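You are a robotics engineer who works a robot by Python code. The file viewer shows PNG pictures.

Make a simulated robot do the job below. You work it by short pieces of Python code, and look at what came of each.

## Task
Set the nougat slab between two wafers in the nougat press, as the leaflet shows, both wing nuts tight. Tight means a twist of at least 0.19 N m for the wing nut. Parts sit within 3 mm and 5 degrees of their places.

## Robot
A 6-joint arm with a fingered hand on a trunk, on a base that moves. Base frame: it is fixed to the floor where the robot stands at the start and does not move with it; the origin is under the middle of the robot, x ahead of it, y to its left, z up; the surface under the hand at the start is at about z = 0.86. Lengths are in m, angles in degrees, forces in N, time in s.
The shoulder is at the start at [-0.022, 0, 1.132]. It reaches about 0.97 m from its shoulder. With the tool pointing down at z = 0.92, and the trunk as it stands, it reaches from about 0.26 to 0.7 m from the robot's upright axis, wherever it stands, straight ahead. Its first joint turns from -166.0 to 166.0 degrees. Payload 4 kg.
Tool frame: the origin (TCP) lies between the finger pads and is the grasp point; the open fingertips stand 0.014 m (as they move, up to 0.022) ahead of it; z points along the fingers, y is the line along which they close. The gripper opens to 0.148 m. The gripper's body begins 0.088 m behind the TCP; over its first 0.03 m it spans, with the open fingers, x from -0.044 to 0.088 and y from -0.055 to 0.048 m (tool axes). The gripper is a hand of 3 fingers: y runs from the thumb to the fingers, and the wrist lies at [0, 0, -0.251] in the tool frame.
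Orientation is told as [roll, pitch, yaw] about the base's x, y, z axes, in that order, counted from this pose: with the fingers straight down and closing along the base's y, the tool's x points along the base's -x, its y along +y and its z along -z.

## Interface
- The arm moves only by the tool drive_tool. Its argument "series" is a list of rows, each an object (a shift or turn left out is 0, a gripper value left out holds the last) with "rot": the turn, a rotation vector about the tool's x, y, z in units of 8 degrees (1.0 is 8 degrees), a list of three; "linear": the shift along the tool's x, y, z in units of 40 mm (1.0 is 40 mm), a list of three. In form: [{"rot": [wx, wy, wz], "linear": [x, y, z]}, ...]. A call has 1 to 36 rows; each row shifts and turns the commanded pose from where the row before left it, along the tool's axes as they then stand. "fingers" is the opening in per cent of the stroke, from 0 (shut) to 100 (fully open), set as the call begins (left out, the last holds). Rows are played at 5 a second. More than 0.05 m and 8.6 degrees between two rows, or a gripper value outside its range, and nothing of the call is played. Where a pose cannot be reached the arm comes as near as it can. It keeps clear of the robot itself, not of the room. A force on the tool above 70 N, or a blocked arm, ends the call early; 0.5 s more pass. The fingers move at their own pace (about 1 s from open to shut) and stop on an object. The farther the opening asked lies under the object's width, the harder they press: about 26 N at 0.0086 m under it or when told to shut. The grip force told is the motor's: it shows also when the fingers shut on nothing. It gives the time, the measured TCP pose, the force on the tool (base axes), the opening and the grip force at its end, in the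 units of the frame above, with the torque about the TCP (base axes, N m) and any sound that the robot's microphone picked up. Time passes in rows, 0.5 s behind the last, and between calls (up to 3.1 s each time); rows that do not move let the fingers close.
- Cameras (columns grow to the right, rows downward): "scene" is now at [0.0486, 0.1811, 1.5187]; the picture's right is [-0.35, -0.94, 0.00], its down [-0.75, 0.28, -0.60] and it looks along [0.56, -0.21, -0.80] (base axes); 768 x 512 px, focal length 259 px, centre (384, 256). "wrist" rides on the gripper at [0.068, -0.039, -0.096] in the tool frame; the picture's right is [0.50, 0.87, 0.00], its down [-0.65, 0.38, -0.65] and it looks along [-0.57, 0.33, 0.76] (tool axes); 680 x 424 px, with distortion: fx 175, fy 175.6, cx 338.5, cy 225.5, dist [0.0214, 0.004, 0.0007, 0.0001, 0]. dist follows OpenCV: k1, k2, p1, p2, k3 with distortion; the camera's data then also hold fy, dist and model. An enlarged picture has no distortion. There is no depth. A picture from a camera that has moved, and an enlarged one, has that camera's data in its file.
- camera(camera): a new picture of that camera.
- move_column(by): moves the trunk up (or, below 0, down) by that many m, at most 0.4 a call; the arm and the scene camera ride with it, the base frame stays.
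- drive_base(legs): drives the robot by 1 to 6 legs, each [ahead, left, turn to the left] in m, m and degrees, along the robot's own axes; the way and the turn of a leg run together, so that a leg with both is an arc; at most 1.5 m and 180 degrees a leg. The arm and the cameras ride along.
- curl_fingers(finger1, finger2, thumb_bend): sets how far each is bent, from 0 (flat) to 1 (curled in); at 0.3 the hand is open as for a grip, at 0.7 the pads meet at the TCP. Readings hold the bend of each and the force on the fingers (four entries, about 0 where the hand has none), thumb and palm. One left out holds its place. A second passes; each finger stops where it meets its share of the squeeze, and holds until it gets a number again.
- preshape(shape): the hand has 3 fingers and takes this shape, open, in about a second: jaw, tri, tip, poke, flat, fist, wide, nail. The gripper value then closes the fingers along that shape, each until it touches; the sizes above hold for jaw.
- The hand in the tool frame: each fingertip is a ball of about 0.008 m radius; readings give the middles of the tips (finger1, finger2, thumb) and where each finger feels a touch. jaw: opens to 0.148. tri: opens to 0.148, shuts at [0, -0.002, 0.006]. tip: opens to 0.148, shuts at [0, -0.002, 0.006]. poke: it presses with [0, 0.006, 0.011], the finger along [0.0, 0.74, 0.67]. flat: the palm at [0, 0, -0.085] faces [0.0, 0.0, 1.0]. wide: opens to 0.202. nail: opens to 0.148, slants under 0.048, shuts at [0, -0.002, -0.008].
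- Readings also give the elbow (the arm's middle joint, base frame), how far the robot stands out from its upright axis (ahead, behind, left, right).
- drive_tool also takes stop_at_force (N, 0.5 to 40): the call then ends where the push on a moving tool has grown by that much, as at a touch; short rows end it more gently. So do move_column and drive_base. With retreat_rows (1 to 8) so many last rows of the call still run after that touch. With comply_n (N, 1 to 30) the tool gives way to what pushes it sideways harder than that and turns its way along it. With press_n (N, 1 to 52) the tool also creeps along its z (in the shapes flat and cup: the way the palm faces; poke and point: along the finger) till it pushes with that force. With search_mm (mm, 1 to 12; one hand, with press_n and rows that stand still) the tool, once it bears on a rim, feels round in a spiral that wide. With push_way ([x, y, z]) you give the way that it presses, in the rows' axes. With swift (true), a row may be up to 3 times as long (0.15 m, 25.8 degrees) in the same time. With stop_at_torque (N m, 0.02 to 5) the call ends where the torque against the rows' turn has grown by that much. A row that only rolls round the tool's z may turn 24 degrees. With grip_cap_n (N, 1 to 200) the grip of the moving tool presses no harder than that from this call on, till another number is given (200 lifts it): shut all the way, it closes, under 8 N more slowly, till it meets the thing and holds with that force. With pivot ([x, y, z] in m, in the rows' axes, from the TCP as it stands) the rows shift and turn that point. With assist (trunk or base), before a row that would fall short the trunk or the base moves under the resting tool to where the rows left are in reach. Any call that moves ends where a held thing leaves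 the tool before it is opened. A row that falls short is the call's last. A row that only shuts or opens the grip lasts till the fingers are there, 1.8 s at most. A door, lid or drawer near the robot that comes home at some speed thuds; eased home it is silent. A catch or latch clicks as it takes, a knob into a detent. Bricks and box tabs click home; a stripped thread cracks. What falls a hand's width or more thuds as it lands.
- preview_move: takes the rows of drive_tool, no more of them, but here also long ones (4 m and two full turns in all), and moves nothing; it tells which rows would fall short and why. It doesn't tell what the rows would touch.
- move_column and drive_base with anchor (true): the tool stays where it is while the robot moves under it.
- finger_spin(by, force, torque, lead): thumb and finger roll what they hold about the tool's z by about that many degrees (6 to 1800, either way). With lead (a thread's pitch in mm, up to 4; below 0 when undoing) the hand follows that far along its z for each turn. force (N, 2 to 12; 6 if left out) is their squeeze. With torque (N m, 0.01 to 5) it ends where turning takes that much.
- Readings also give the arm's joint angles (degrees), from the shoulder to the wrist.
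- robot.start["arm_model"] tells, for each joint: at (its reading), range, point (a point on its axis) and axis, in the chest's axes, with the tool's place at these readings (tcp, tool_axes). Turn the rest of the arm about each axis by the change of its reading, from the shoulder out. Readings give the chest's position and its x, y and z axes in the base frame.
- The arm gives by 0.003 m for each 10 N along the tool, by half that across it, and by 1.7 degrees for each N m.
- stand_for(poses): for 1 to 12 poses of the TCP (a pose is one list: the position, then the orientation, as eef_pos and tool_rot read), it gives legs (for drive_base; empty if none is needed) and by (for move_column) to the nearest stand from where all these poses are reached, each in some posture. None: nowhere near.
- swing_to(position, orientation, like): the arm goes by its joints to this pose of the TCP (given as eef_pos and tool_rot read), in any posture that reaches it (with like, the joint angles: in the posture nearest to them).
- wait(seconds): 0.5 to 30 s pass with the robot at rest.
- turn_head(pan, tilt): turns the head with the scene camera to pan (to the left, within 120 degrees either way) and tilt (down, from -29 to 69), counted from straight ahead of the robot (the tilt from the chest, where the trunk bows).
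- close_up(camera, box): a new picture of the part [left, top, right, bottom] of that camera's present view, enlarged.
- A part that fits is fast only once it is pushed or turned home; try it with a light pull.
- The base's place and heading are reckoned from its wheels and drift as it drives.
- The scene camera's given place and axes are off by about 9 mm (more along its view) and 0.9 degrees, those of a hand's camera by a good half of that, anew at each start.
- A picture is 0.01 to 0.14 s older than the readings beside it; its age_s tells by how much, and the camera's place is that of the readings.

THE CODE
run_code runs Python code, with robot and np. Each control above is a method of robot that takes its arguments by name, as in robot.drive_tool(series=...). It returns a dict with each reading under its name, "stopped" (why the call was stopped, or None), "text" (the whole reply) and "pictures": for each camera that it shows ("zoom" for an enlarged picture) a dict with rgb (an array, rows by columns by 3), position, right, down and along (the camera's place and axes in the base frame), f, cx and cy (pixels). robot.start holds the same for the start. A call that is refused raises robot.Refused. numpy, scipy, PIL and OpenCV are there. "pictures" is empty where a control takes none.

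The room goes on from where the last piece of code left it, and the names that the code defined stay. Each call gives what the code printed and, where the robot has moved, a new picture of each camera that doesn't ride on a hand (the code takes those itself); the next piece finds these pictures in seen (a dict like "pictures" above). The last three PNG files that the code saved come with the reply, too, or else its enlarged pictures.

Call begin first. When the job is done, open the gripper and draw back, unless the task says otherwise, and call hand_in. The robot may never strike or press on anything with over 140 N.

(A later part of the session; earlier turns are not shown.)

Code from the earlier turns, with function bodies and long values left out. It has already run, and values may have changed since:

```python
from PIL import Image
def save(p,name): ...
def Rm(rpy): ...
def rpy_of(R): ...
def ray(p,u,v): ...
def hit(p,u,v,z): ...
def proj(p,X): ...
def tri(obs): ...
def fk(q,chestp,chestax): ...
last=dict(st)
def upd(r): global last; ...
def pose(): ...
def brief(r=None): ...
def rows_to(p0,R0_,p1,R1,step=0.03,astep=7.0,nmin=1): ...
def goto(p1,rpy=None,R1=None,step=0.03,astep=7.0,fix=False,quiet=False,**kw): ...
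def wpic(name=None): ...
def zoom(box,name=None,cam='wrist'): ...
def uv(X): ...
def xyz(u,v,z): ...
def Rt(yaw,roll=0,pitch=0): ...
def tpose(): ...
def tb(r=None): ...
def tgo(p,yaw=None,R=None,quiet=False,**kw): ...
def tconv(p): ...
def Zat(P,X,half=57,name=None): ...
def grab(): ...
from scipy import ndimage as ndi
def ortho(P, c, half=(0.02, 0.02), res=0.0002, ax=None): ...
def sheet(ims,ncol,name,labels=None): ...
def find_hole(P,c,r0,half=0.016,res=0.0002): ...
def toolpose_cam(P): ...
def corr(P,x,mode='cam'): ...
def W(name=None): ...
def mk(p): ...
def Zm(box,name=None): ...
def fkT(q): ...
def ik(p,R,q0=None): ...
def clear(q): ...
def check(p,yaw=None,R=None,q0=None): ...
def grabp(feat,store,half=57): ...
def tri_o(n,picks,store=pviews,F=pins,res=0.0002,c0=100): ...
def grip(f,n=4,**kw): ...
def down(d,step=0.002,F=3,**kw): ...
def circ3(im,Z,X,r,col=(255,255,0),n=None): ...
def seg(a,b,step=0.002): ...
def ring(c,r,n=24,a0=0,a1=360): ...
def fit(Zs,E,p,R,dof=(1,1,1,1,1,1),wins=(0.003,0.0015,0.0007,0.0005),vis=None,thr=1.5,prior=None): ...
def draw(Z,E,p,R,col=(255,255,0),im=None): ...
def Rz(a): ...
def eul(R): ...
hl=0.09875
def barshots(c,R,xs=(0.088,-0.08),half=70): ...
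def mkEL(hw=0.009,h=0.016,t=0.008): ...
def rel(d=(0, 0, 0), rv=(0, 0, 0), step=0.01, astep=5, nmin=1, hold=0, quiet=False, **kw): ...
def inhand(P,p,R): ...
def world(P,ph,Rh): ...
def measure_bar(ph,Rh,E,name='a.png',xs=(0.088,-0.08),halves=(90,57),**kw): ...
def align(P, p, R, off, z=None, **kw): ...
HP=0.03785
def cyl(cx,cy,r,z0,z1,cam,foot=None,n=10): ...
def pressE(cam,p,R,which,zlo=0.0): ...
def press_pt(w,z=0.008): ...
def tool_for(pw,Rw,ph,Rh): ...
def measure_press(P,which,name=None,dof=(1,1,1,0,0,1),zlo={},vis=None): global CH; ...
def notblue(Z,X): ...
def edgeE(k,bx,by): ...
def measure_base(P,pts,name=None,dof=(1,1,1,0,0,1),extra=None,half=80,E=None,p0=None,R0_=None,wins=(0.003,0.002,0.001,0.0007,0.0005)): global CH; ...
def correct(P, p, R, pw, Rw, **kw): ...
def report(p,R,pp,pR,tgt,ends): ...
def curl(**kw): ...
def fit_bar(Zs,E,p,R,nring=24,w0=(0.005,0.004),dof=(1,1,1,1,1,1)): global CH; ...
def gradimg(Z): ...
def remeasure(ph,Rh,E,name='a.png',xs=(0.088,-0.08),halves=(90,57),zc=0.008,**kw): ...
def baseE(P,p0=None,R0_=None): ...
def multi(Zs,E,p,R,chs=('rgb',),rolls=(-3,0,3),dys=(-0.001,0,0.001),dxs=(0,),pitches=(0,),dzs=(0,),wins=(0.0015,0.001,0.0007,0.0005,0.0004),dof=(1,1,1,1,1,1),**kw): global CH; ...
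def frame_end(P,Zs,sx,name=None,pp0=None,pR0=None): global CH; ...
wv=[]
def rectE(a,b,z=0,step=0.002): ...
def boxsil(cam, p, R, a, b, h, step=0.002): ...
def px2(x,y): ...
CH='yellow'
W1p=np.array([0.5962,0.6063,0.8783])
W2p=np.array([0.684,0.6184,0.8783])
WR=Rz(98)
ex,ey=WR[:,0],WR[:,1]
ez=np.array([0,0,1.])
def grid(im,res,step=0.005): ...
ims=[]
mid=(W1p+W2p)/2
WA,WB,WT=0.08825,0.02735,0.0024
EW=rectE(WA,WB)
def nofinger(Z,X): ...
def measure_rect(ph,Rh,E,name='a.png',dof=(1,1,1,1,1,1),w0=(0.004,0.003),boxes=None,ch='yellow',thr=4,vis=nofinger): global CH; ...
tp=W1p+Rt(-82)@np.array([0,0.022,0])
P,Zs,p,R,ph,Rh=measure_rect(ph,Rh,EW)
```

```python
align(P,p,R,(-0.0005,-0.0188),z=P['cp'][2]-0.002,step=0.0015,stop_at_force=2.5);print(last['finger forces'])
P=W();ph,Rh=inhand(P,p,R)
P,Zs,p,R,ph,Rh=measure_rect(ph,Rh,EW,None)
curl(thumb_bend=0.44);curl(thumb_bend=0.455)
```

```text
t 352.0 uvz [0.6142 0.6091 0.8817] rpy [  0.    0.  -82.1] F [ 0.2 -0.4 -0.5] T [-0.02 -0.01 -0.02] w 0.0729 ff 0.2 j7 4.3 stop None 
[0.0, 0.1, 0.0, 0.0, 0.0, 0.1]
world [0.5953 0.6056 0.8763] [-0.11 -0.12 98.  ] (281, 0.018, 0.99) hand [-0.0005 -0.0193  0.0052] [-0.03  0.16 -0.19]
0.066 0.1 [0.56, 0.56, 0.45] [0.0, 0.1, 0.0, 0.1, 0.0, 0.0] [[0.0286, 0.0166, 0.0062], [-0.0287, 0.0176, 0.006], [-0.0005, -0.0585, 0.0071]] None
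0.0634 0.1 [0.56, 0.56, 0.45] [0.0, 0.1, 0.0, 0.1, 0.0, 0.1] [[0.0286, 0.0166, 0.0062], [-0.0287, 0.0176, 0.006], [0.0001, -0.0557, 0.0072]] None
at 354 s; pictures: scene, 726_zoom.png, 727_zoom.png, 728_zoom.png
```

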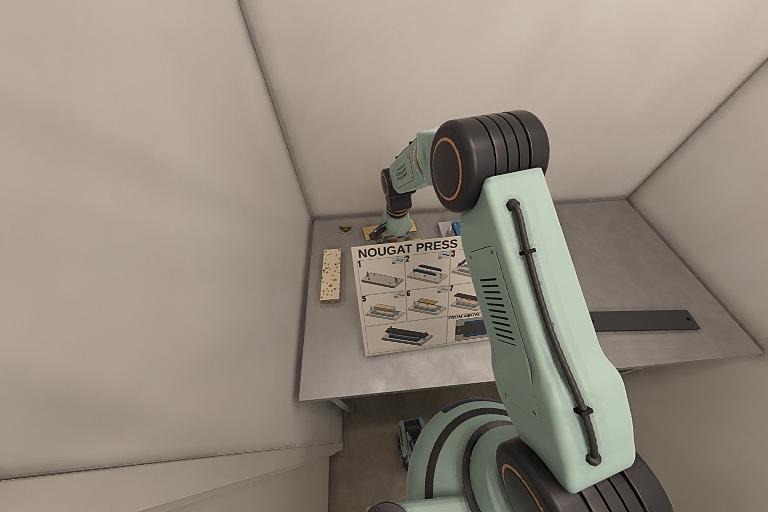

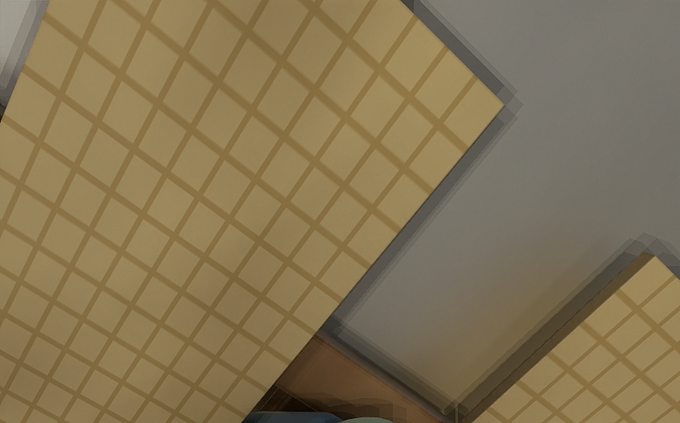

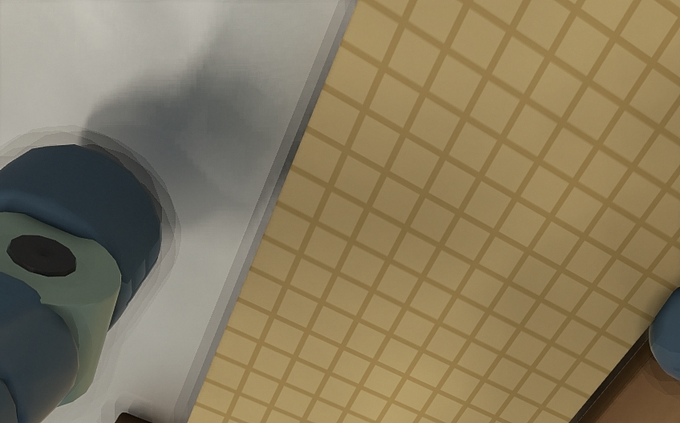

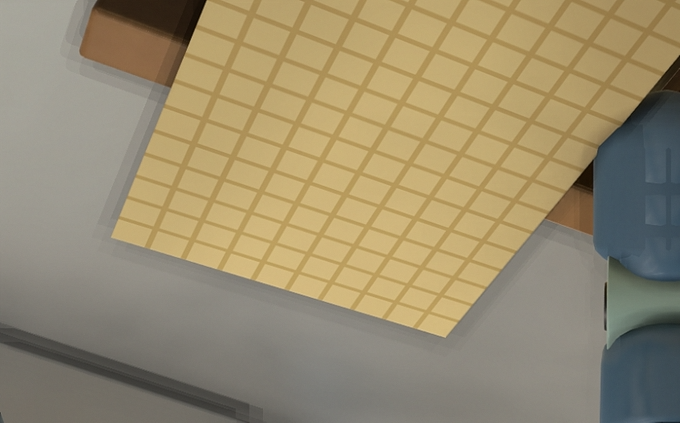

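```python
for b in (0.467,0.474,0.481,0.488):
    r=curl(thumb_bend=b)
    if r['finger forces'][4]>0.9: break
P,Zs,p,R,ph,Rh=measure_rect(ph,Rh,EW,'a.png')
```

```text
0.0614 0.4 [0.56, 0.56, 0.46] [0.0, 0.1, 0.1, 0.0, 0.0, 0.1] [[0.0286, 0.0166, 0.0062], [-0.0287, 0.0176, 0.006], [-0.0004, -0.0545, 0.0066]] None
0.0602 1.0 [0.56, 0.56, 0.46] [0.6, 0.6, 0.0, 0.0, 0.9, 0.0] [[0.0286, 0.0166, 0.0062], [-0.0287, 0.0176, 0.006], [0.0005, -0.053, 0.0063]] [[0.0293, 0.0097, 0.0065], [-0.0282, 0.0101, 0.0063], [0.0001, -0.0452, 0.0063]]
0.0589 3.5 [0.55, 0.55, 0.48] [1.4, 1.4, 0.0, 0.0, 2.9, 0.0] [[0.0306, 0.0178, 0.0061], [-0.0293, 0.0186, 0.0055], [0.0002, -0.0495, 0.0059]] [[0.0298, 0.0119, 0.0059], [-0.0302, 0.0122, 0.0064], [-0.0003, -0.0427, 0.0058]]
world [0.5988 0.606  0.8767] [ 0.92 -0.1  97.93] (272, 0.018, 0.99) hand [-0.0005 -0.016   0.0048] [ 1.    0.14 -0.14]
at 357 s; pictures: scene, a.png
```

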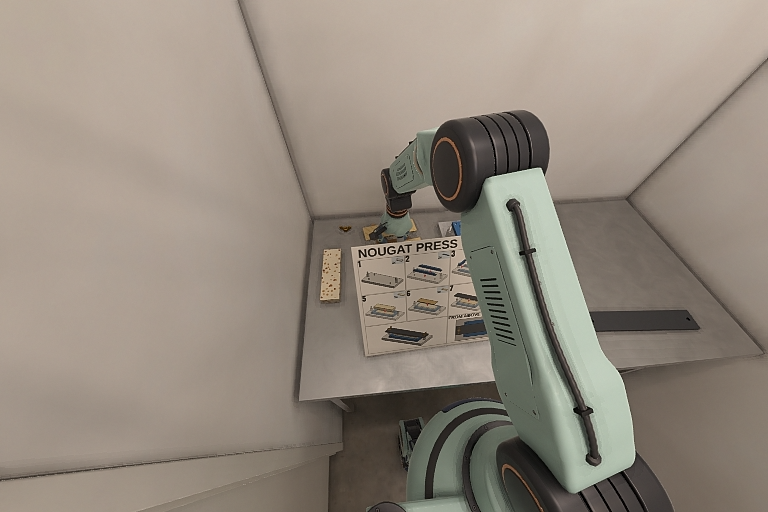

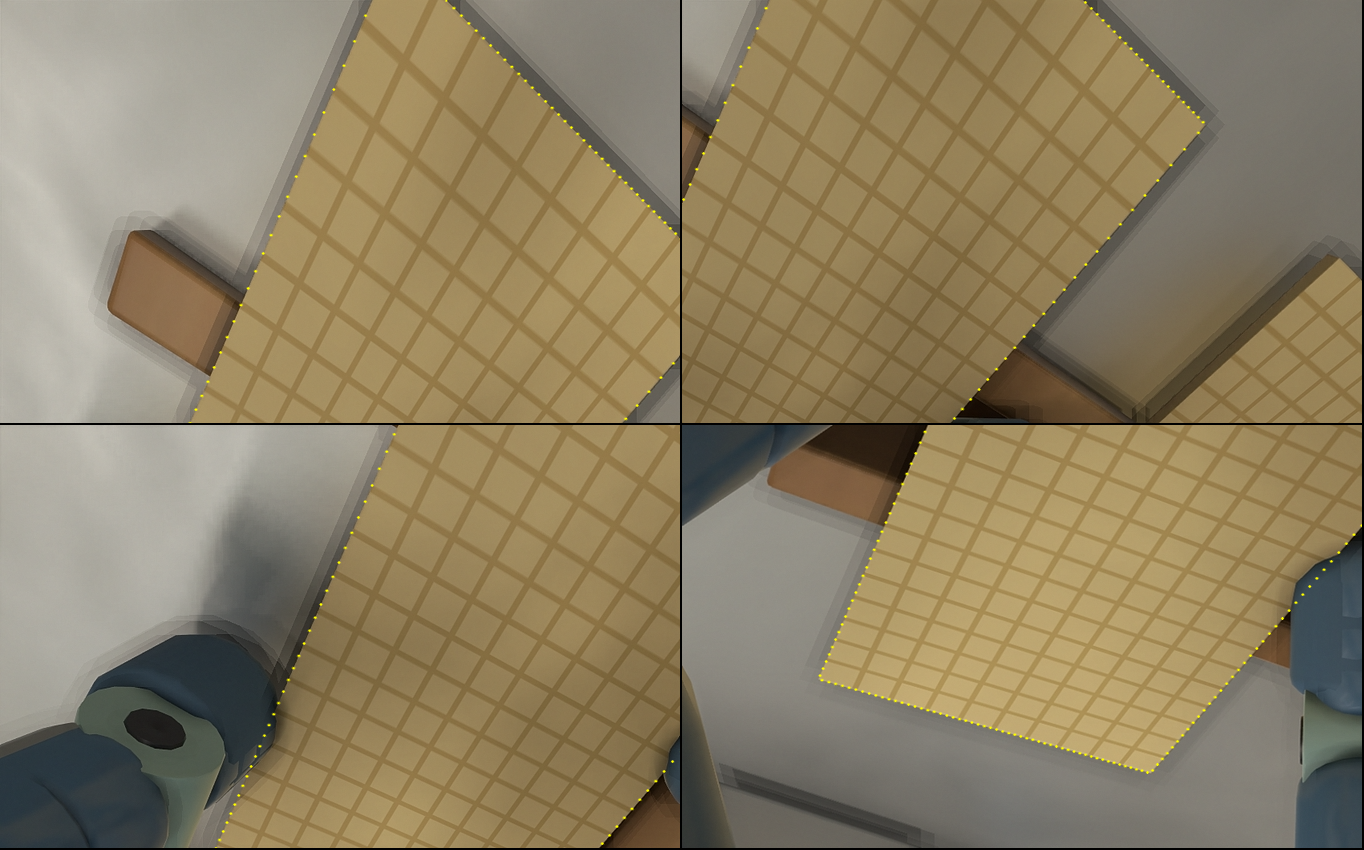

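```python
rel((0,0,0.004),step=0.002,hold=2);print(last['finger forces'])
P,Zs,p,R,ph,Rh=measure_rect(ph,Rh,EW,None)
curl(thumb_bend=0.468);r=upd(robot.wait(seconds=1));print(r['finger forces'])
P,Zs,p,R,ph,Rh=measure_rect(ph,Rh,EW,'a.png')
```

```text
t 358.0 uvz [0.6142 0.6085 0.8845] rpy [  0.    0.  -82.1] F [-0.2 -0.2  0.2] T [0.02 0.01 0.01] w 0.0589 ff 3.3 j7 4.4 stop None 
[1.4, 1.4, 0.0, 0.0, 2.9, 0.0]
world [0.5993 0.6053 0.8779] [ 1.09 -0.01 97.89] (279, 0.018, 0.99) hand [-0.0005 -0.016   0.0049] [ 1.12  0.15 -0.13]
0.0613 0.3 [0.56, 0.56, 0.46] [0.1, 0.2, 0.0, 0.0, 0.2, 0.0] [[0.0296, 0.0169, 0.006], [-0.0297, 0.017, 0.0061], [0.0007, -0.0535, 0.0053]] None
[0.1, 0.1, 0.1, 0.0, 0.2, 0.0]
world [0.597  0.605  0.8749] [-0.13  0.01 97.86] (291, 0.018, 0.99) hand [-0.0005 -0.0183  0.0079] [-0.09  0.13 -0.1 ]
at 360 s; pictures: scene, a.png
```

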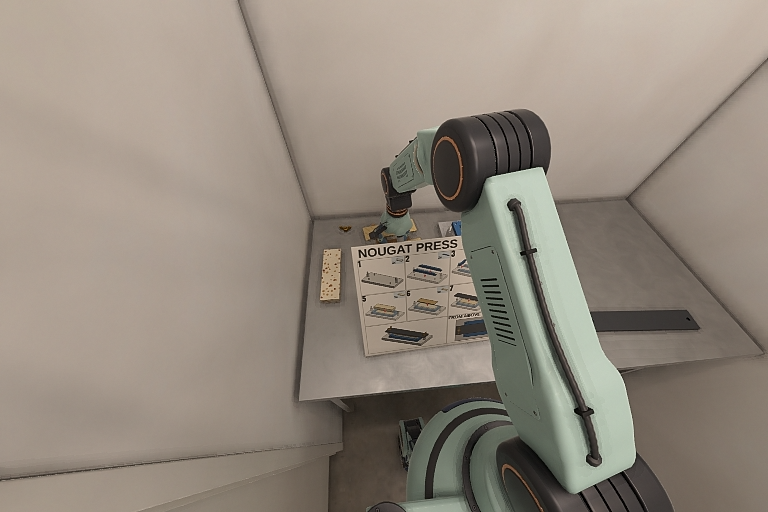

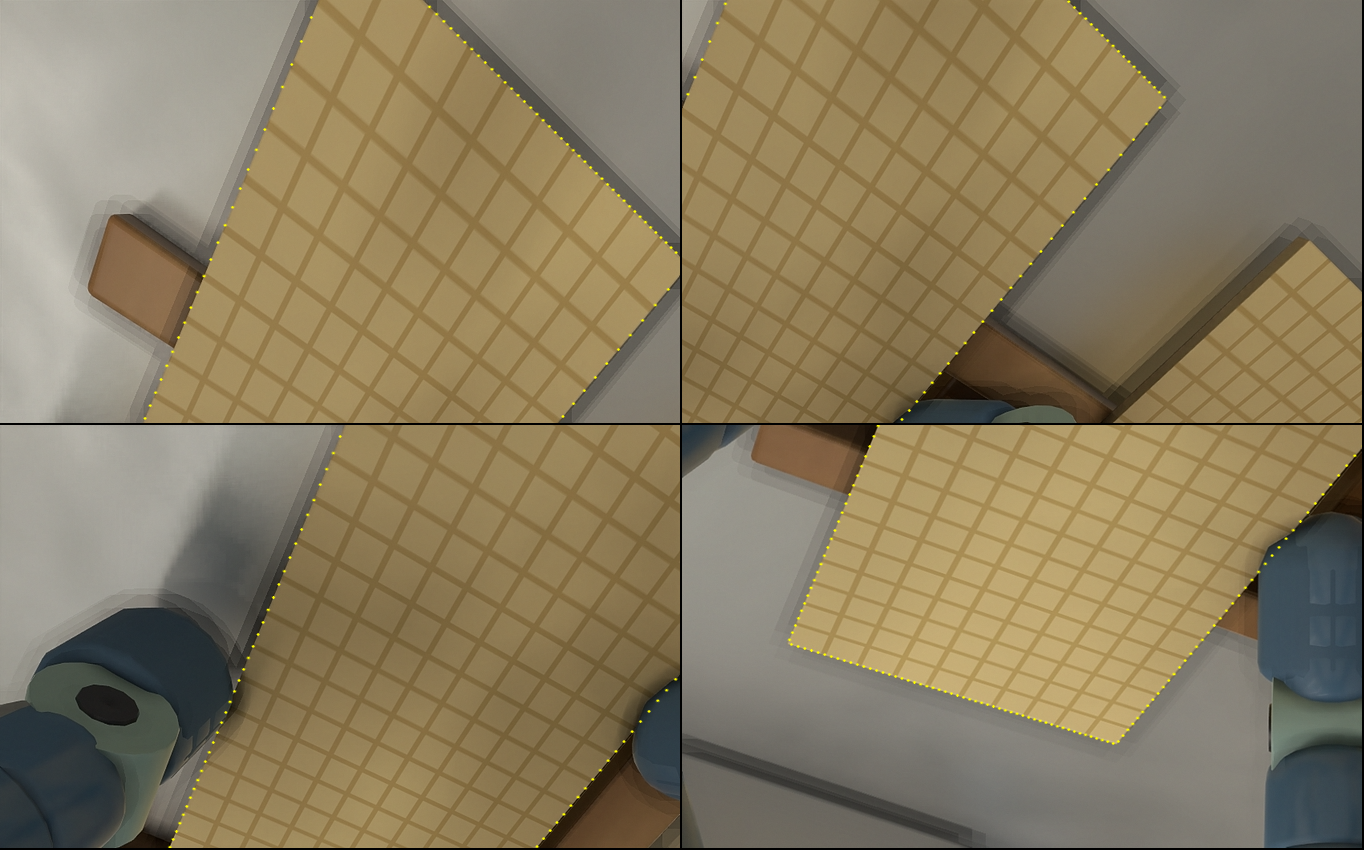

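```python
curl(thumb_bend=0.45)
rel((0,0,-0.003),step=0.0015,hold=1)
P,Zs,p,R,ph,Rh=measure_rect(ph-[0,0,0.003],Rh,EW,None)
for b in (0.467,0.474,0.480): r=curl(thumb_bend=b)
rel((0,0,0.012),step=0.003,hold=2);print(last['finger forces'])
P,Zs,p,R,ph,Rh=measure_rect(np.array([-0.0005,-0.0165,0.005]),Rh,EW,'a.png')
```

```text
0.062 0.1 [0.56, 0.56, 0.45] [0.0, 0.0, 0.1, 0.1, 0.0, 0.1] [[0.0296, 0.0169, 0.006], [-0.0297, 0.017, 0.0061], [-0.0003, -0.0541, 0.0059]] None
t 362.1 uvz [0.6147 0.6095 0.8825] rpy [  0.    0.  -82.1] F [-0.1 -0.6 -0.1] T [-0.04  0.05  0.02] w 0.062 ff 0.0 j7 4.4 stop None 
world [0.5964 0.6043 0.8759] [-0.06 -0.2  97.91] (281, 0.021, 0.99) hand [-0.0005 -0.0187  0.0056] [ 0.    0.17 -0.12]
0.0612 0.3 [0.56, 0.56, 0.46] [0.1, 0.2, 0.0, 0.0, 0.2, 0.0] [[0.0296, 0.0169, 0.006], [-0.0297, 0.017, 0.0061], [0.0004, -0.0533, 0.0058]] None
0.0598 1.4 [0.56, 0.55, 0.46] [0.8, 0.7, 0.0, 0.1, 1.5, 0.1] [[0.0301, 0.018, 0.006], [-0.03, 0.0184, 0.0054], [0.0006, -0.0504, 0.0056]] [[0.0297, 0.0113, 0.0067], [-0.0305, 0.0113, 0.0053], [-0.0003, -0.0446, 0.0055]]
0.0591 2.9 [0.55, 0.55, 0.48] [1.4, 1.4, 0.0, 0.0, 2.8, 0.0] [[0.0301, 0.018, 0.006], [-0.03, 0.0184, 0.0054], [-0.0002, -0.0499, 0.0061]] [[0.0301, 0.0116, 0.0062], [-0.0293, 0.0118, 0.0055], [0.0007, -0.0439, 0.0055]]
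t 366.4 uvz [0.6147 0.6096 0.8937] rpy [  0.    0.  -82.1] F [ 0.1  0.2 -0.5] T [ 0.01 -0.    0.  ] w 0.0591 ff 3.0 j7 4.3 stop None 
[1.3, 1.5, 0.1, 0.0, 2.7, 0.0]
world [0.5992 0.6059 0.8889] [ 0.05 -0.05 98.01] (278, 0.033, 0.99) hand [-0.0005 -0.0161  0.0056] [ 0.09  0.12 -0.14]
at 366 s; pictures: scene, a.png
```

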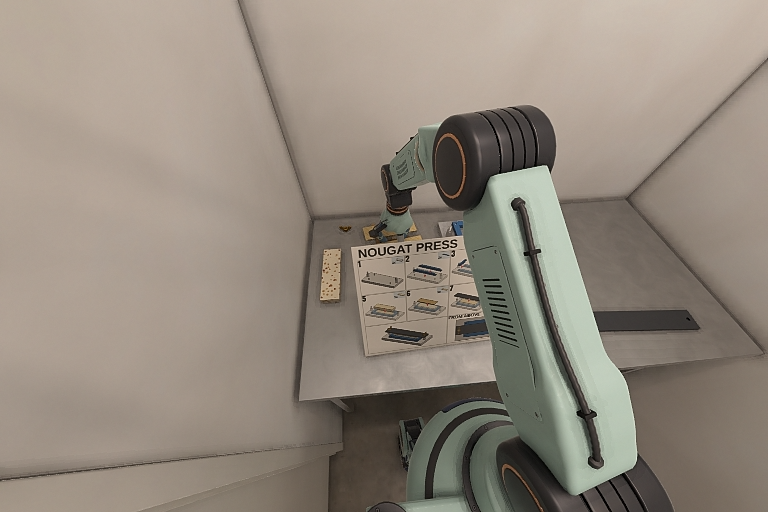

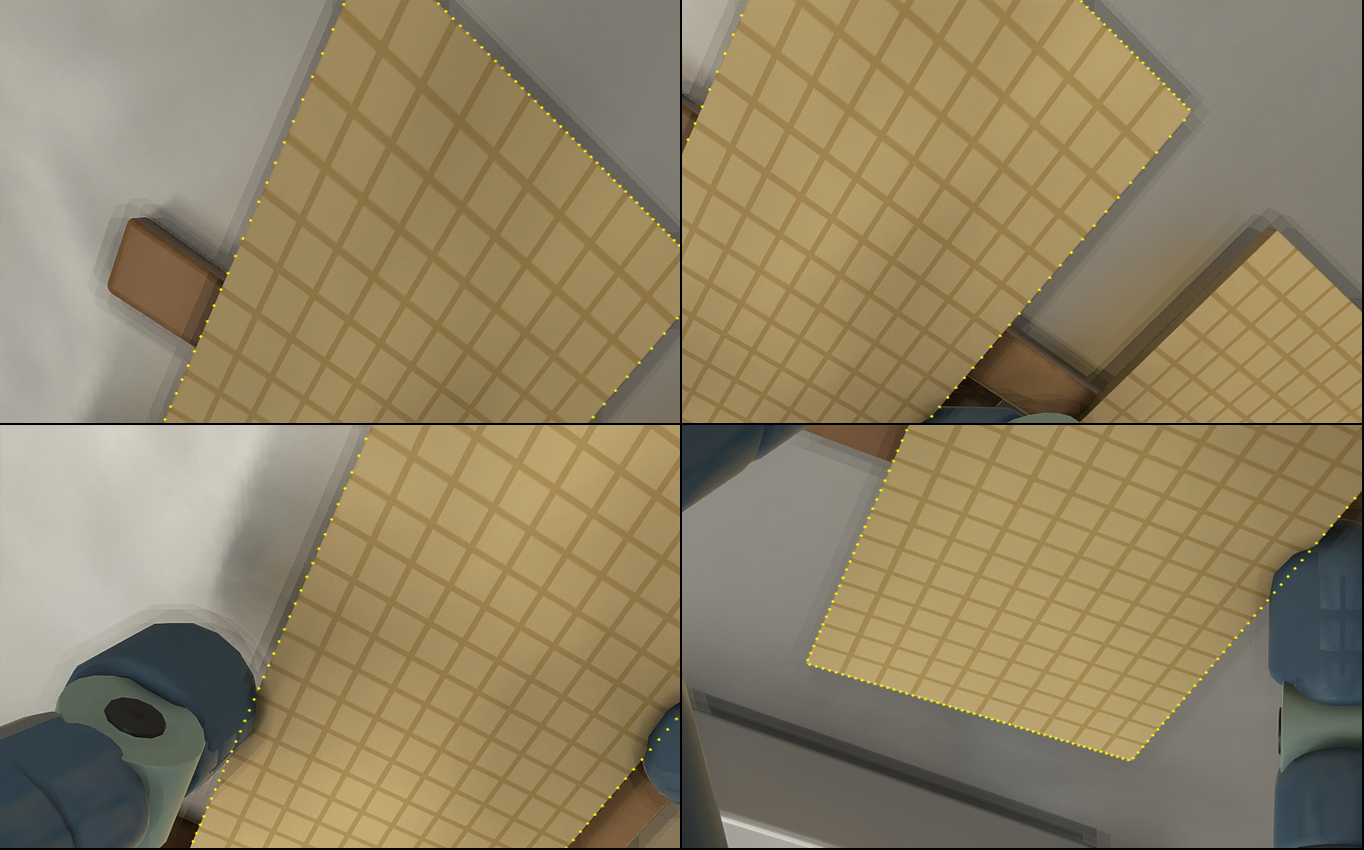

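```python
PP=np.array([0.6302,0.3005,0.8831]);PR=Rz(90.5)
rel((0,0,0.072),step=0.012)
tp,tR=tool_for(PP+PR@np.array([0,0.0,0.076]),PR,ph,Rh);check(tp,R=tR)
tgo(tp,R=tR,step=0.012)
tp,tR=tool_for(PP+PR@np.array([0,-0.0022,0.036]),PR,ph,Rh)
tgo(tp,R=tR,step=0.008);upd(robot.wait(seconds=0.5));print(last['finger forces'])
P,Zs,p,R,ph,Rh=measure_rect(ph,Rh,EW,'a.png');save(P,'c.png')
def frameE(cam,p0,R0_):
    return boxsil(cam,p0+R0_@[0,0,0.016],R0_,hl+0.0088,HP+0.0088,0.016)+[0,0,0.016,0,0,0]
def notyellow(Z,X):
    if '_ny' not in Z:
        f=Z['rgb'].astype(np.float32);y=(f[...,0]-f[...,2])>35
        Z['_ny']=~ndi.binary_dilation(ndi.binary_opening(y,iterations=2),iterations=6)
    a=proj(Z,X);H,Wd=Z['_ny'].shape
    return Z['_ny'][np.clip(a[:,1],0,H-1).astype(int),np.clip(a[:,0],0,Wd-1).astype(int)]
def measure_frame(P,name='b.png',dof=(1,1,1,0,0,1),w0=(0.003,0.002)):
    global CH
    CH='blue';Zs=[Zat(P,PP+PR@np.array(x),h) for x,h in [((0.09,0.04,0.016),90),((0.09,-0.04,0.016),90),((0.02,0.045,0.016),80),((-0.09,0,0.016),57)]]
    E=frameE(P['position'],PP,PR)
    p,R,q=fit(Zs,E,PP,PR,dof=(1,1,0,0,0,1),wins=w0,vis=notyellow,thr=3)
    p,R,q=fit(Zs,E,p,R,dof=dof,wins=(0.002,0.001,0.001),vis=notyellow,thr=3);print('frame',p,eul(R),q)
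    if name: sheet([draw(Z,E,p,R) for Z in Zs],2,name)
    return p,R,Zs
pp,pR,Zf=measure_frame(P)
TG=(np.zeros(3),np.eye(3));ENDS=[(WA,0,0),(-WA,0,0)]
report(p,R,pp,pR,TG,ENDS)
```

```text
t 368.1 uvz [0.6142 0.6081 0.9664] rpy [  0.1   0.  -82.1] F [-0.2 -0.1 -0.1] T [-0.01  0.   -0.02] w 0.0591 ff 2.7 j7 4.2 stop None 
[0.6463 0.3011 0.9648] None q [ 17.  48.   0.  69.   1.  58. -19.] err 0.0 {'upper': 0.158, 'fore': 0.106, 'wrist': 0.151, 'cam': 0.146, 'fing': 0.156}
t 373.8 uvz [0.6468 0.3022 0.963 ] rpy [  0.4  -0.6 -89.4] F [-0.4  0.3  0.3] T [-0.    0.01 -0.01] w 0.0591 ff 2.6 j7 -18.7 stop None 
t 375.3 uvz [0.6473 0.3006 0.9269] rpy [  0.    0.  -89.9] F [0.  0.9 0.4] T [-0.02 -0.01 -0.03] w 0.0591 ff 2.3 j7 -18.6 stop None 
[1.3, 1.4, 0.0, 0.0, 2.7, 0.0]
world [0.6332 0.3013 0.9208] [ 0.06 -0.09 90.12] (279, 0.017, 0.99) hand [-0.0005 -0.0161  0.0056] [ 0.06  0.17 -0.12]
frame [0.6298 0.2993 0.8835] [ 0.    0.   90.57] (134, 0.032, 0.87)
in press [ 1.9 -3.5 37.3] [ 0.06 -0.09 -0.46] [array([ 1.9, -4.2, 37.5]), array([ 1.9, -2.8, 37.2])]
at 376 s; pictures: scene, a.png, c.png, b.png
```

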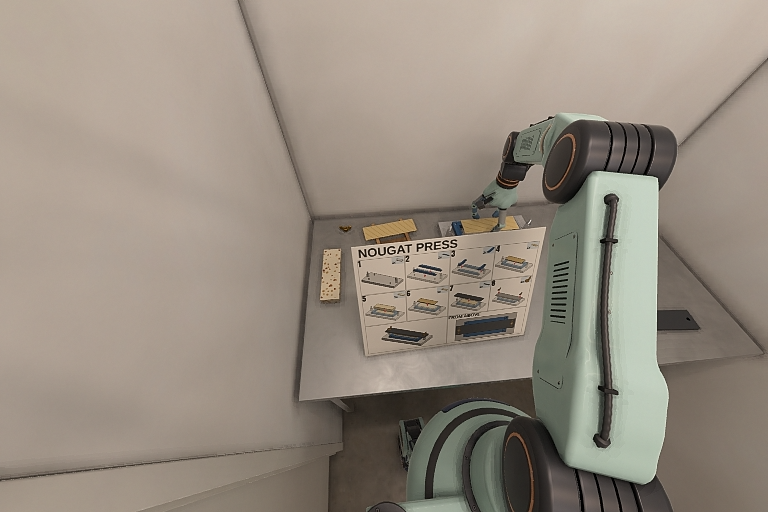

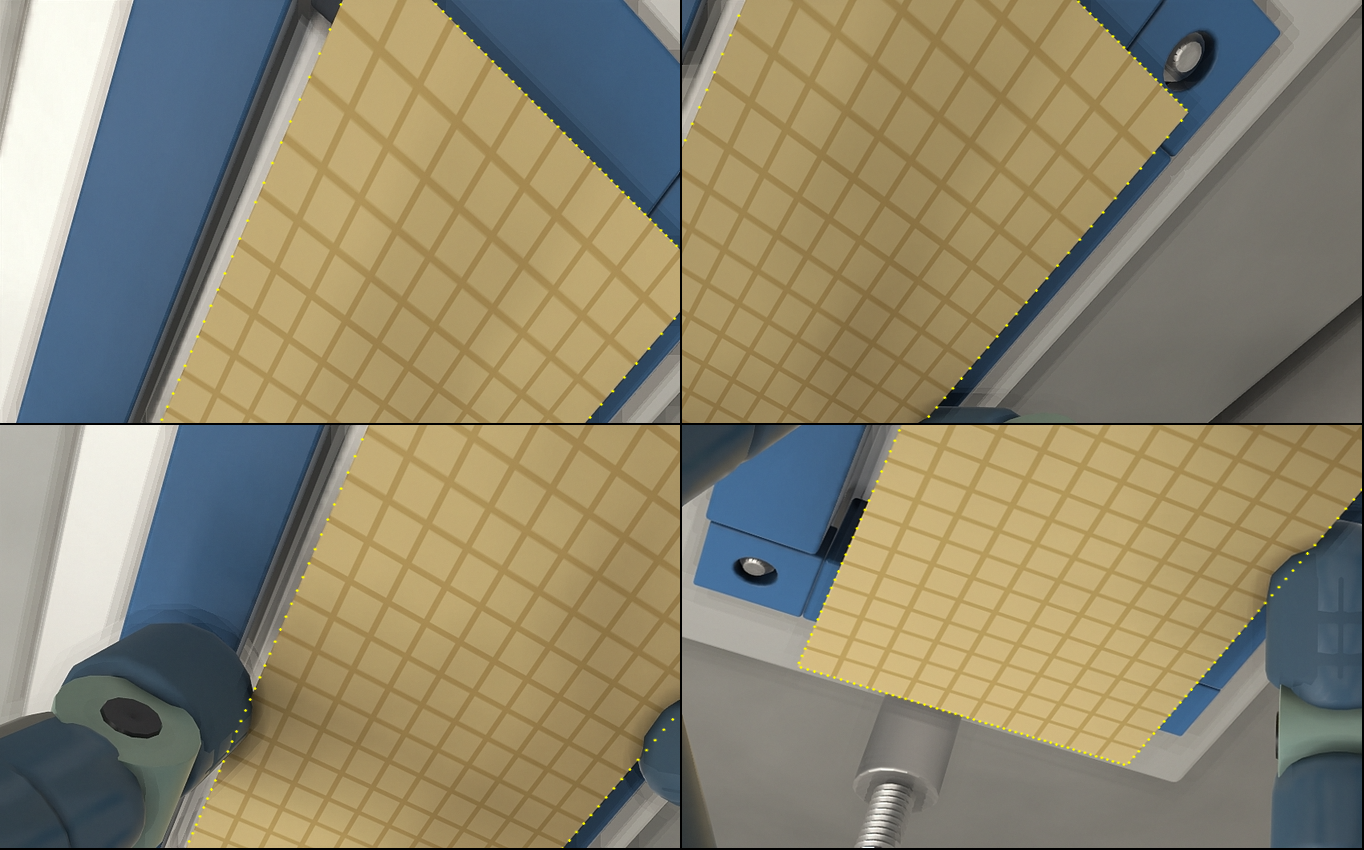

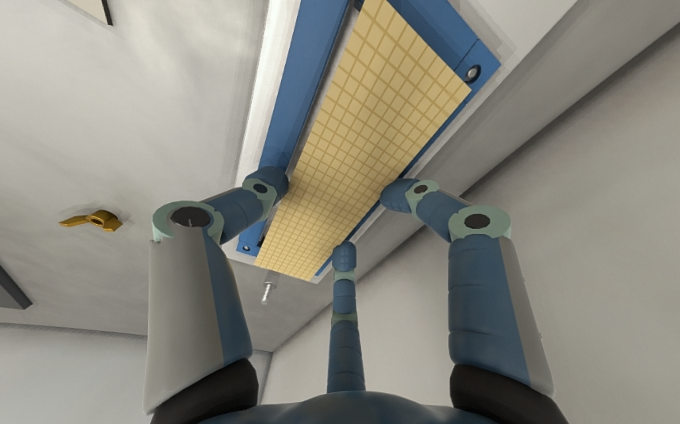

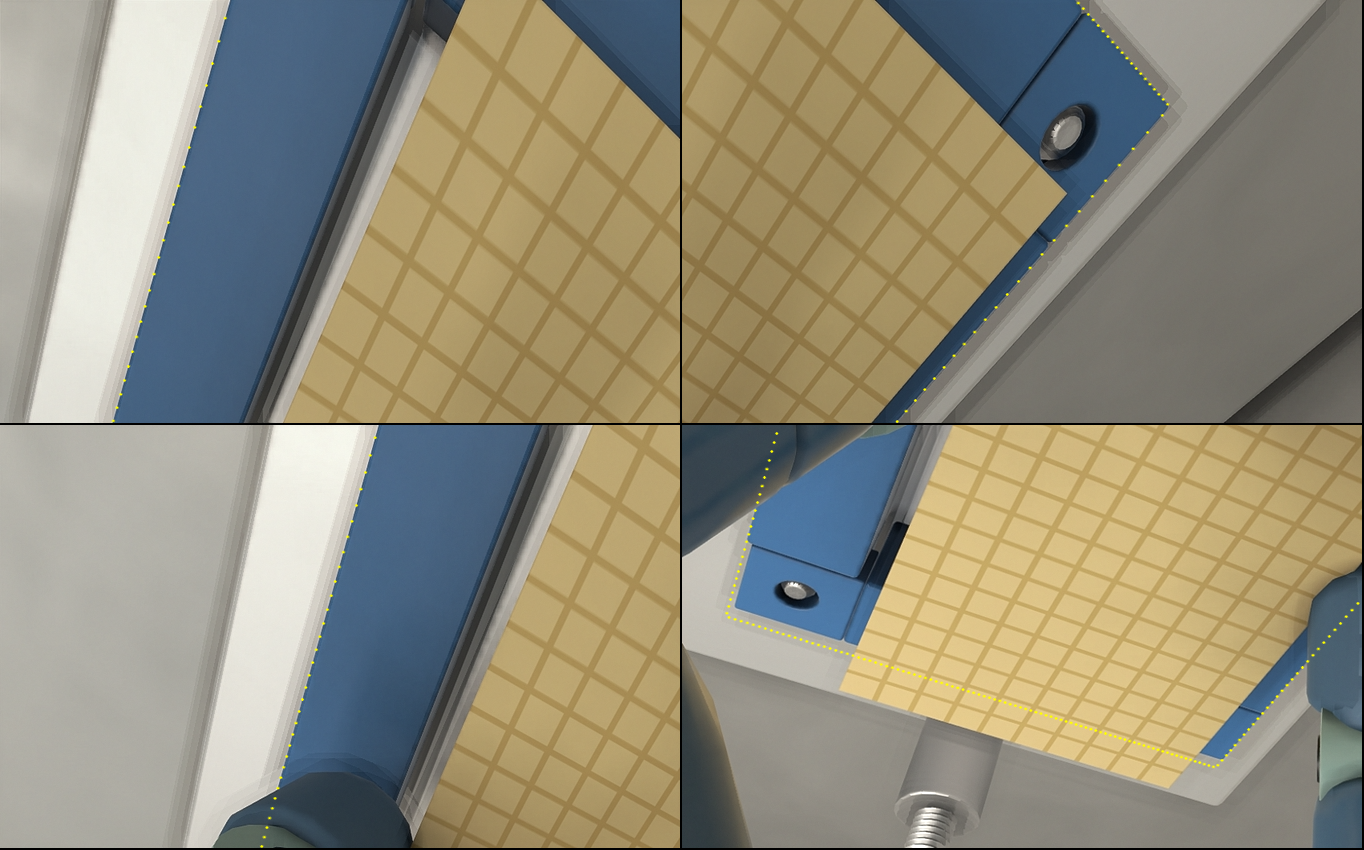

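```python
EPT=np.vstack([ring((sx*hl,sy*HP,0.015),0.0017,16) for sx in (1,-1) for sy in (1,-1)])
def vis2(Z,X): return notblue(Z,X)&notyellow(Z,X)
def measure_all(P,name='b.png',pins=True):
    global CH
    Zs=[Zat(P,PP+PR@np.array(x),h) for x,h in [((0.09,0.04,0.016),90),((0.1,-0.045,0.016),90),((0.02,0.05,0.016),80),((-0.11,0.02,0.016),57),((-0.11,-0.03,0.016),57)]]
    CH='rgb';E=np.vstack([baseE(P),pressE(P['position'],PP,PR,['sR'])])
    p,R,q=fit(Zs,E,PP,PR,dof=(1,1,0,0,0,1),wins=(0.003,0.002),vis=vis2,thr=3)
    p,R,q=fit(Zs,E,p,R,dof=(1,1,1,0,0,1),wins=(0.0015,0.001,0.0006),vis=vis2,thr=3);print('base',p,eul(R),q)
    if name: ims=[draw(Z,np.vstack([E,EPT]),p,R) for Z in Zs]
    CH='blue';out={}
    for k,(a,b) in dict(N=((0.0,HP+0.0088),(0.085,HP+0.0088)),NR=((-0.088,HP+0.0088),(-0.05,HP+0.0088)),F=((0.03,-HP-0.0088),(0.085,-HP-0.0088)),FR=((-0.088,-HP-0.0088),(-0.06,-HP-0.0088)),L=((hl+0.0088,-0.045),(hl+0.0088,0.045)),R=((-hl-0.0088,-0.045),(-hl-0.0088,0.045))).items():
        Ek=seg((*a,0.016),(*b,0.016),0.001)
        try:
            p2,_,q=fit(Zs,Ek,p,R,dof=(1,0,0,0,0,0) if k[0] in 'FN' else (0,1,0,0,0,0),wins=(0.002,0.001),vis=notyellow,thr=4)
            d=R.T@(p2-p)*1000;out[k]=(round(d[1] if k[0] in 'FN' else d[0],2),q[0],q[2])
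        except Exception as e: pass
    print(out)
    if name: sheet(ims,2,name)
    return p,R
pp,pR=measure_all(P);report(p,R,pp,pR,TG,ENDS)
```

```text
base [0.6302 0.3003 0.8828] [ 0.    0.   90.51] (193, 0.059, 0.9)
{'N': (np.float64(0.67), 94, 1.0), 'NR': (np.float64(0.51), 17, 0.65), 'F': (np.float64(0.15), 15, 1.0), 'FR': (np.float64(-0.07), 22, 0.82), 'L': (np.float64(-0.7), 27, 1.0), 'R': (np.float64(1.03), 32, 1.0)}
in press [ 0.9 -3.  38.1] [ 0.06 -0.09 -0.39] [array([ 0.9, -3.6, 38.2]), array([ 1. , -2.4, 37.9])]
at 376 s; pictures: b.png
```

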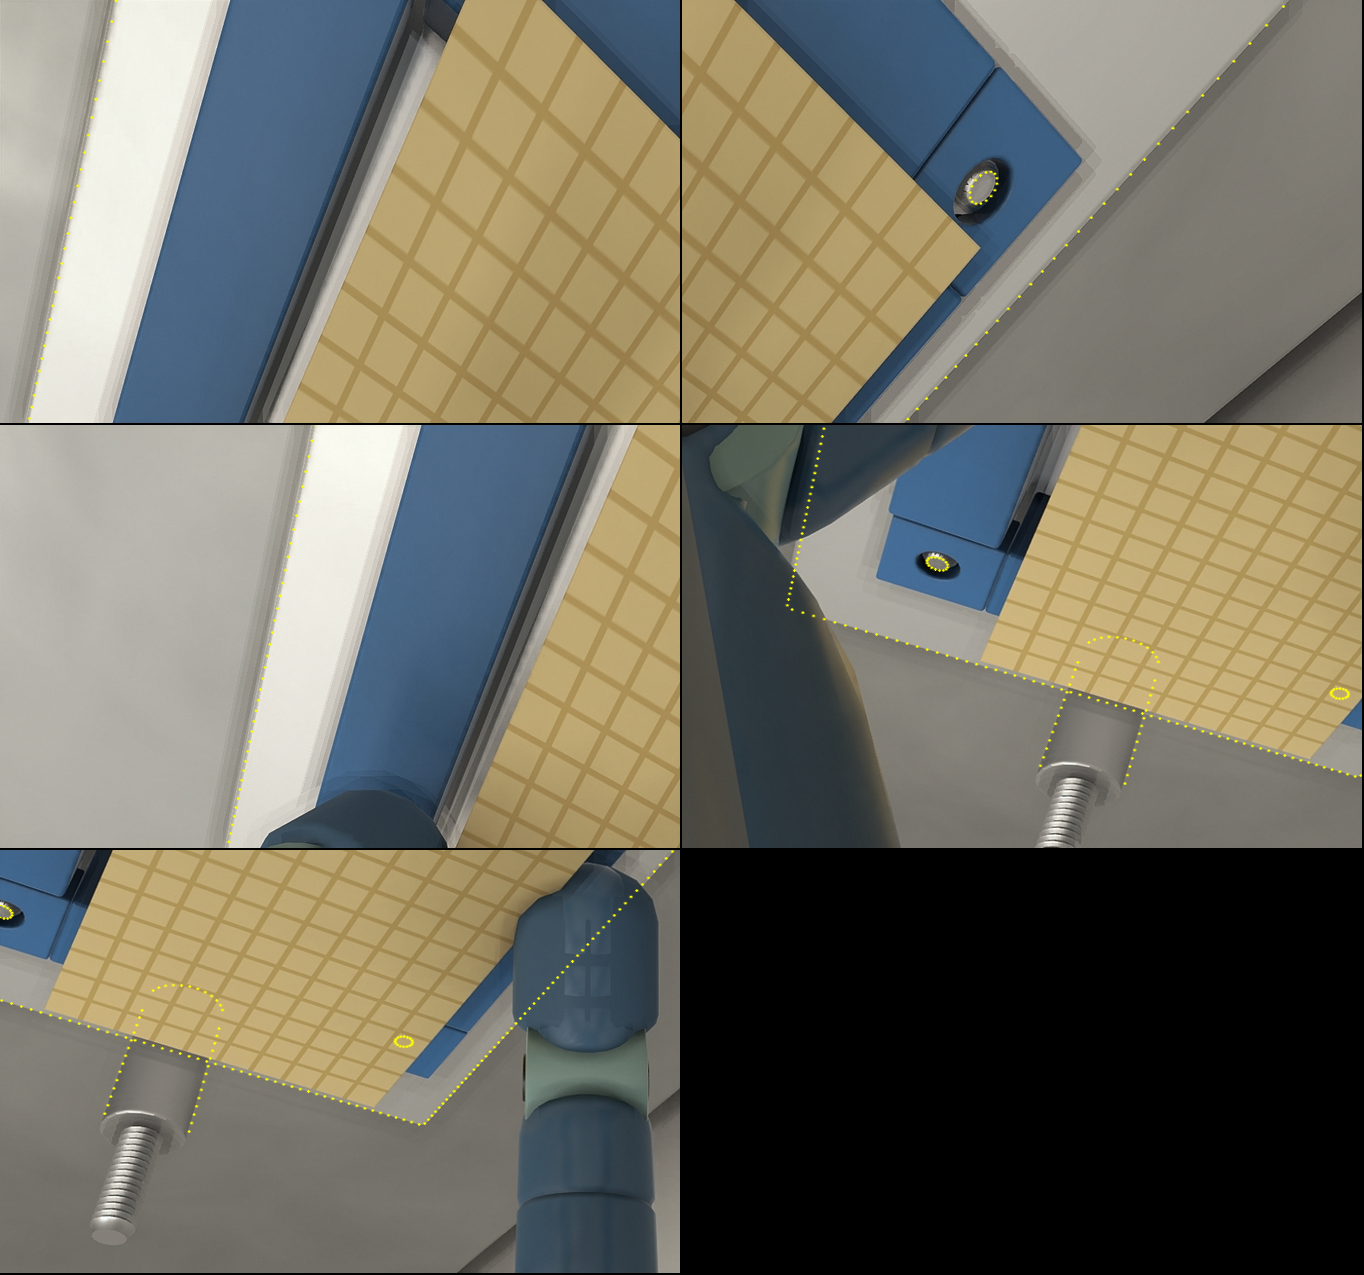

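```python
TW=np.array([0.0001,-0.00185,0.0266]);TG=(TW,np.eye(3))
correct(P,p,R,pp+pR@TW,pR,step=0.003,hold=2);print(last['finger forces'])
P,Zs,p,R,ph,Rh=measure_rect(ph,Rh,EW,None)
pp,pR=measure_all(P);report(p,R,pp,pR,TG,ENDS)
```

```text
t 377.0 uvz [0.6465 0.3003 0.9137] rpy [  0.    0.  -89.4] F [-0.6 -0.6  2.1] T [-0.04  0.    0.  ] w 0.0595 ff 3.0 j7 -19.2 stop None 
[1.6, 2.6, 0.0, 0.0, 2.1, 0.1]
world [0.6311 0.2982 0.9093] [-0.01 -0.03 90.75] (280, 0.019, 0.99) hand [-0.0005 -0.0161  0.0055] [ 0.02  0.12 -0.21]
base [0.6301 0.2987 0.8833] [ 0.    0.   90.53] (244, 0.061, 0.94)
{'N': (np.float64(0.67), 90, 1.0), 'NR': (np.float64(0.5), 20, 0.95), 'F': (np.float64(0.13), 10, 1.0), 'FR': (np.float64(-0.08), 22, 1.0), 'L': (np.float64(-0.91), 25, 1.0)}
in press [-0.6  0.8 -0.6] [-0.01 -0.03  0.22] [array([-0.6,  1.1, -0.6]), array([-0.6,  0.5, -0.7])]
at 377 s; pictures: scene, b.png
```

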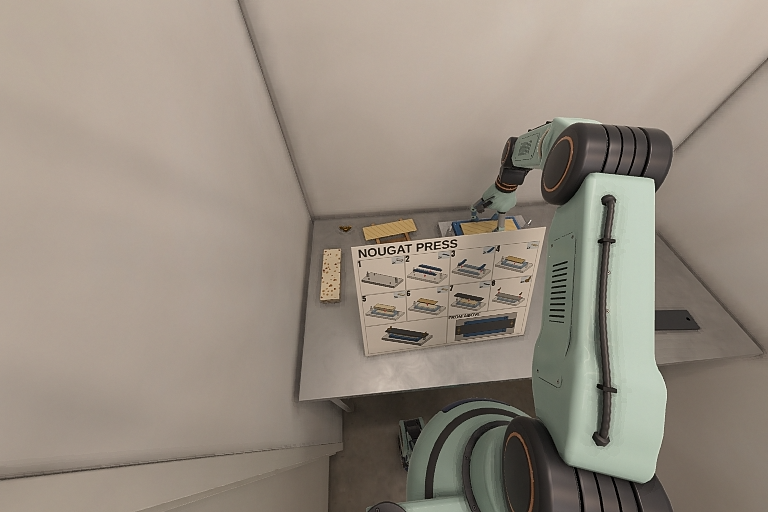

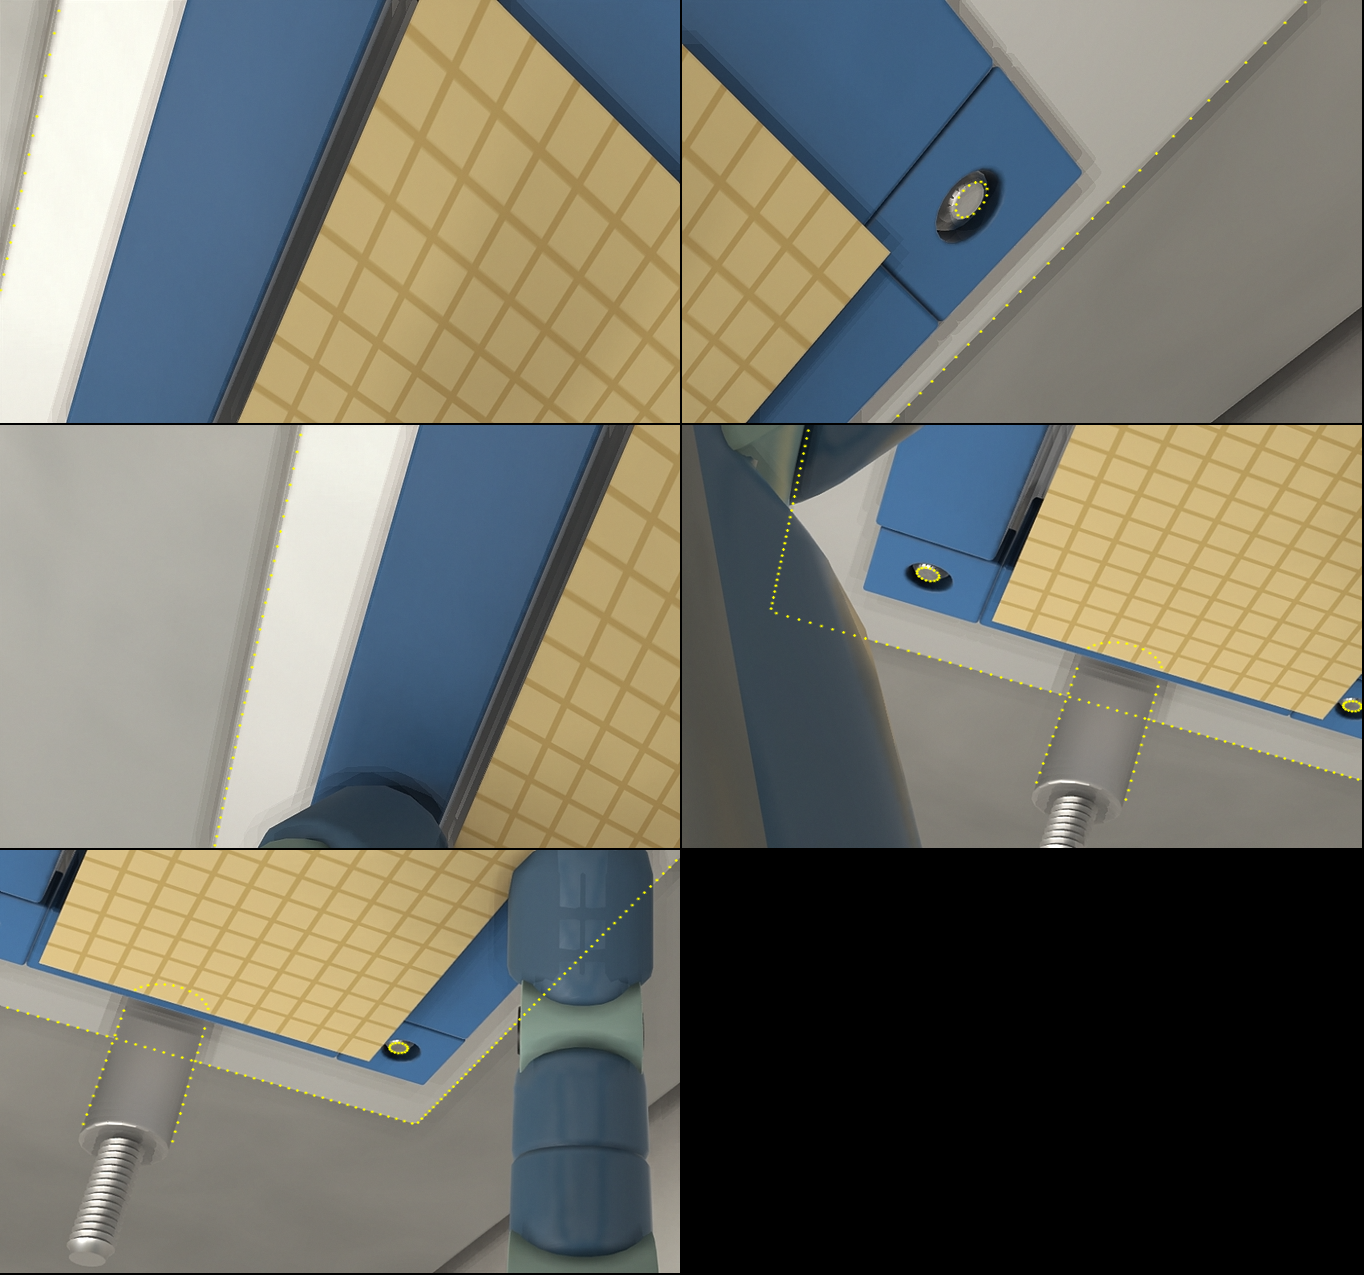

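```python
TW=np.array([0.0,-0.00185,0.0274]);TG=(TW,np.eye(3))
correct(P,p,R,pp+pR@(TW+[-0.0002,0,0]),pR,step=0.003,hold=3);print(last['finger forces'])
P,Zs,p,R,ph,Rh=measure_rect(ph,Rh,EW,None)
pp,pR=measure_all(P,None);report(p,R,pp,pR,TG,ENDS)
Zs=[Zat(P,pp+pR@np.array(x),57) for x in [(hl,-HP,0.015),(-hl,HP,0.015)]]
CH='rgb';p3,R3,q=fit(Zs,EPT,pp,pR,dof=(1,1,1,0,0,1),wins=(0.0006,0.0004,0.0003),vis=notyellow);print(p3,eul(R3),q);report(p,R,p3,R3,TG,ENDS)
sheet([draw(Z,EPT,p3,R3) for Z in Zs],2,'a.png')
```

```text
t 377.9 uvz [0.6485 0.3004 0.916 ] rpy [  0.    0.1 -89.4] F [-0.3  0.1  0.1] T [-0.    0.01 -0.03] w 0.0592 ff 1.7 j7 -19.2 stop None 
[1.2, 1.0, 0.1, 0.1, 2.1, 0.1]
world [0.633  0.299  0.9106] [ 0.83 -0.21 91.08] (278, 0.032, 0.99) hand [-0.0005 -0.0161  0.0053] [ 0.8   0.25 -0.41]
base [0.631  0.2994 0.8834] [ 0.    0.   90.67] (249, 0.059, 0.93)
{'N': (np.float64(0.66), 90, 1.0), 'NR': (np.float64(0.51), 20, 0.9), 'F': (np.float64(0.15), 10, 1.0), 'FR': (np.float64(-0.09), 21, 0.95), 'L': (np.float64(-0.81), 25, 1.0), 'R': (np.float64(0.94), 37, 1.0)}
in press [-0.5 -0.2 -0.1] [ 0.83 -0.21  0.41] [array([-0.5,  0.4,  0.2]), array([-0.5, -0.8, -0.5])]
[0.6308 0.2992 0.8832] [ 0.    0.   90.72] (32, 0.099, 0.97)
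in press [-0.3 -0.3  0. ] [ 0.83 -0.21  0.36] [array([-0.3,  0.2,  0.3]), array([-0.3, -0.9, -0.3])]
at 378 s; pictures: scene, a.png
```

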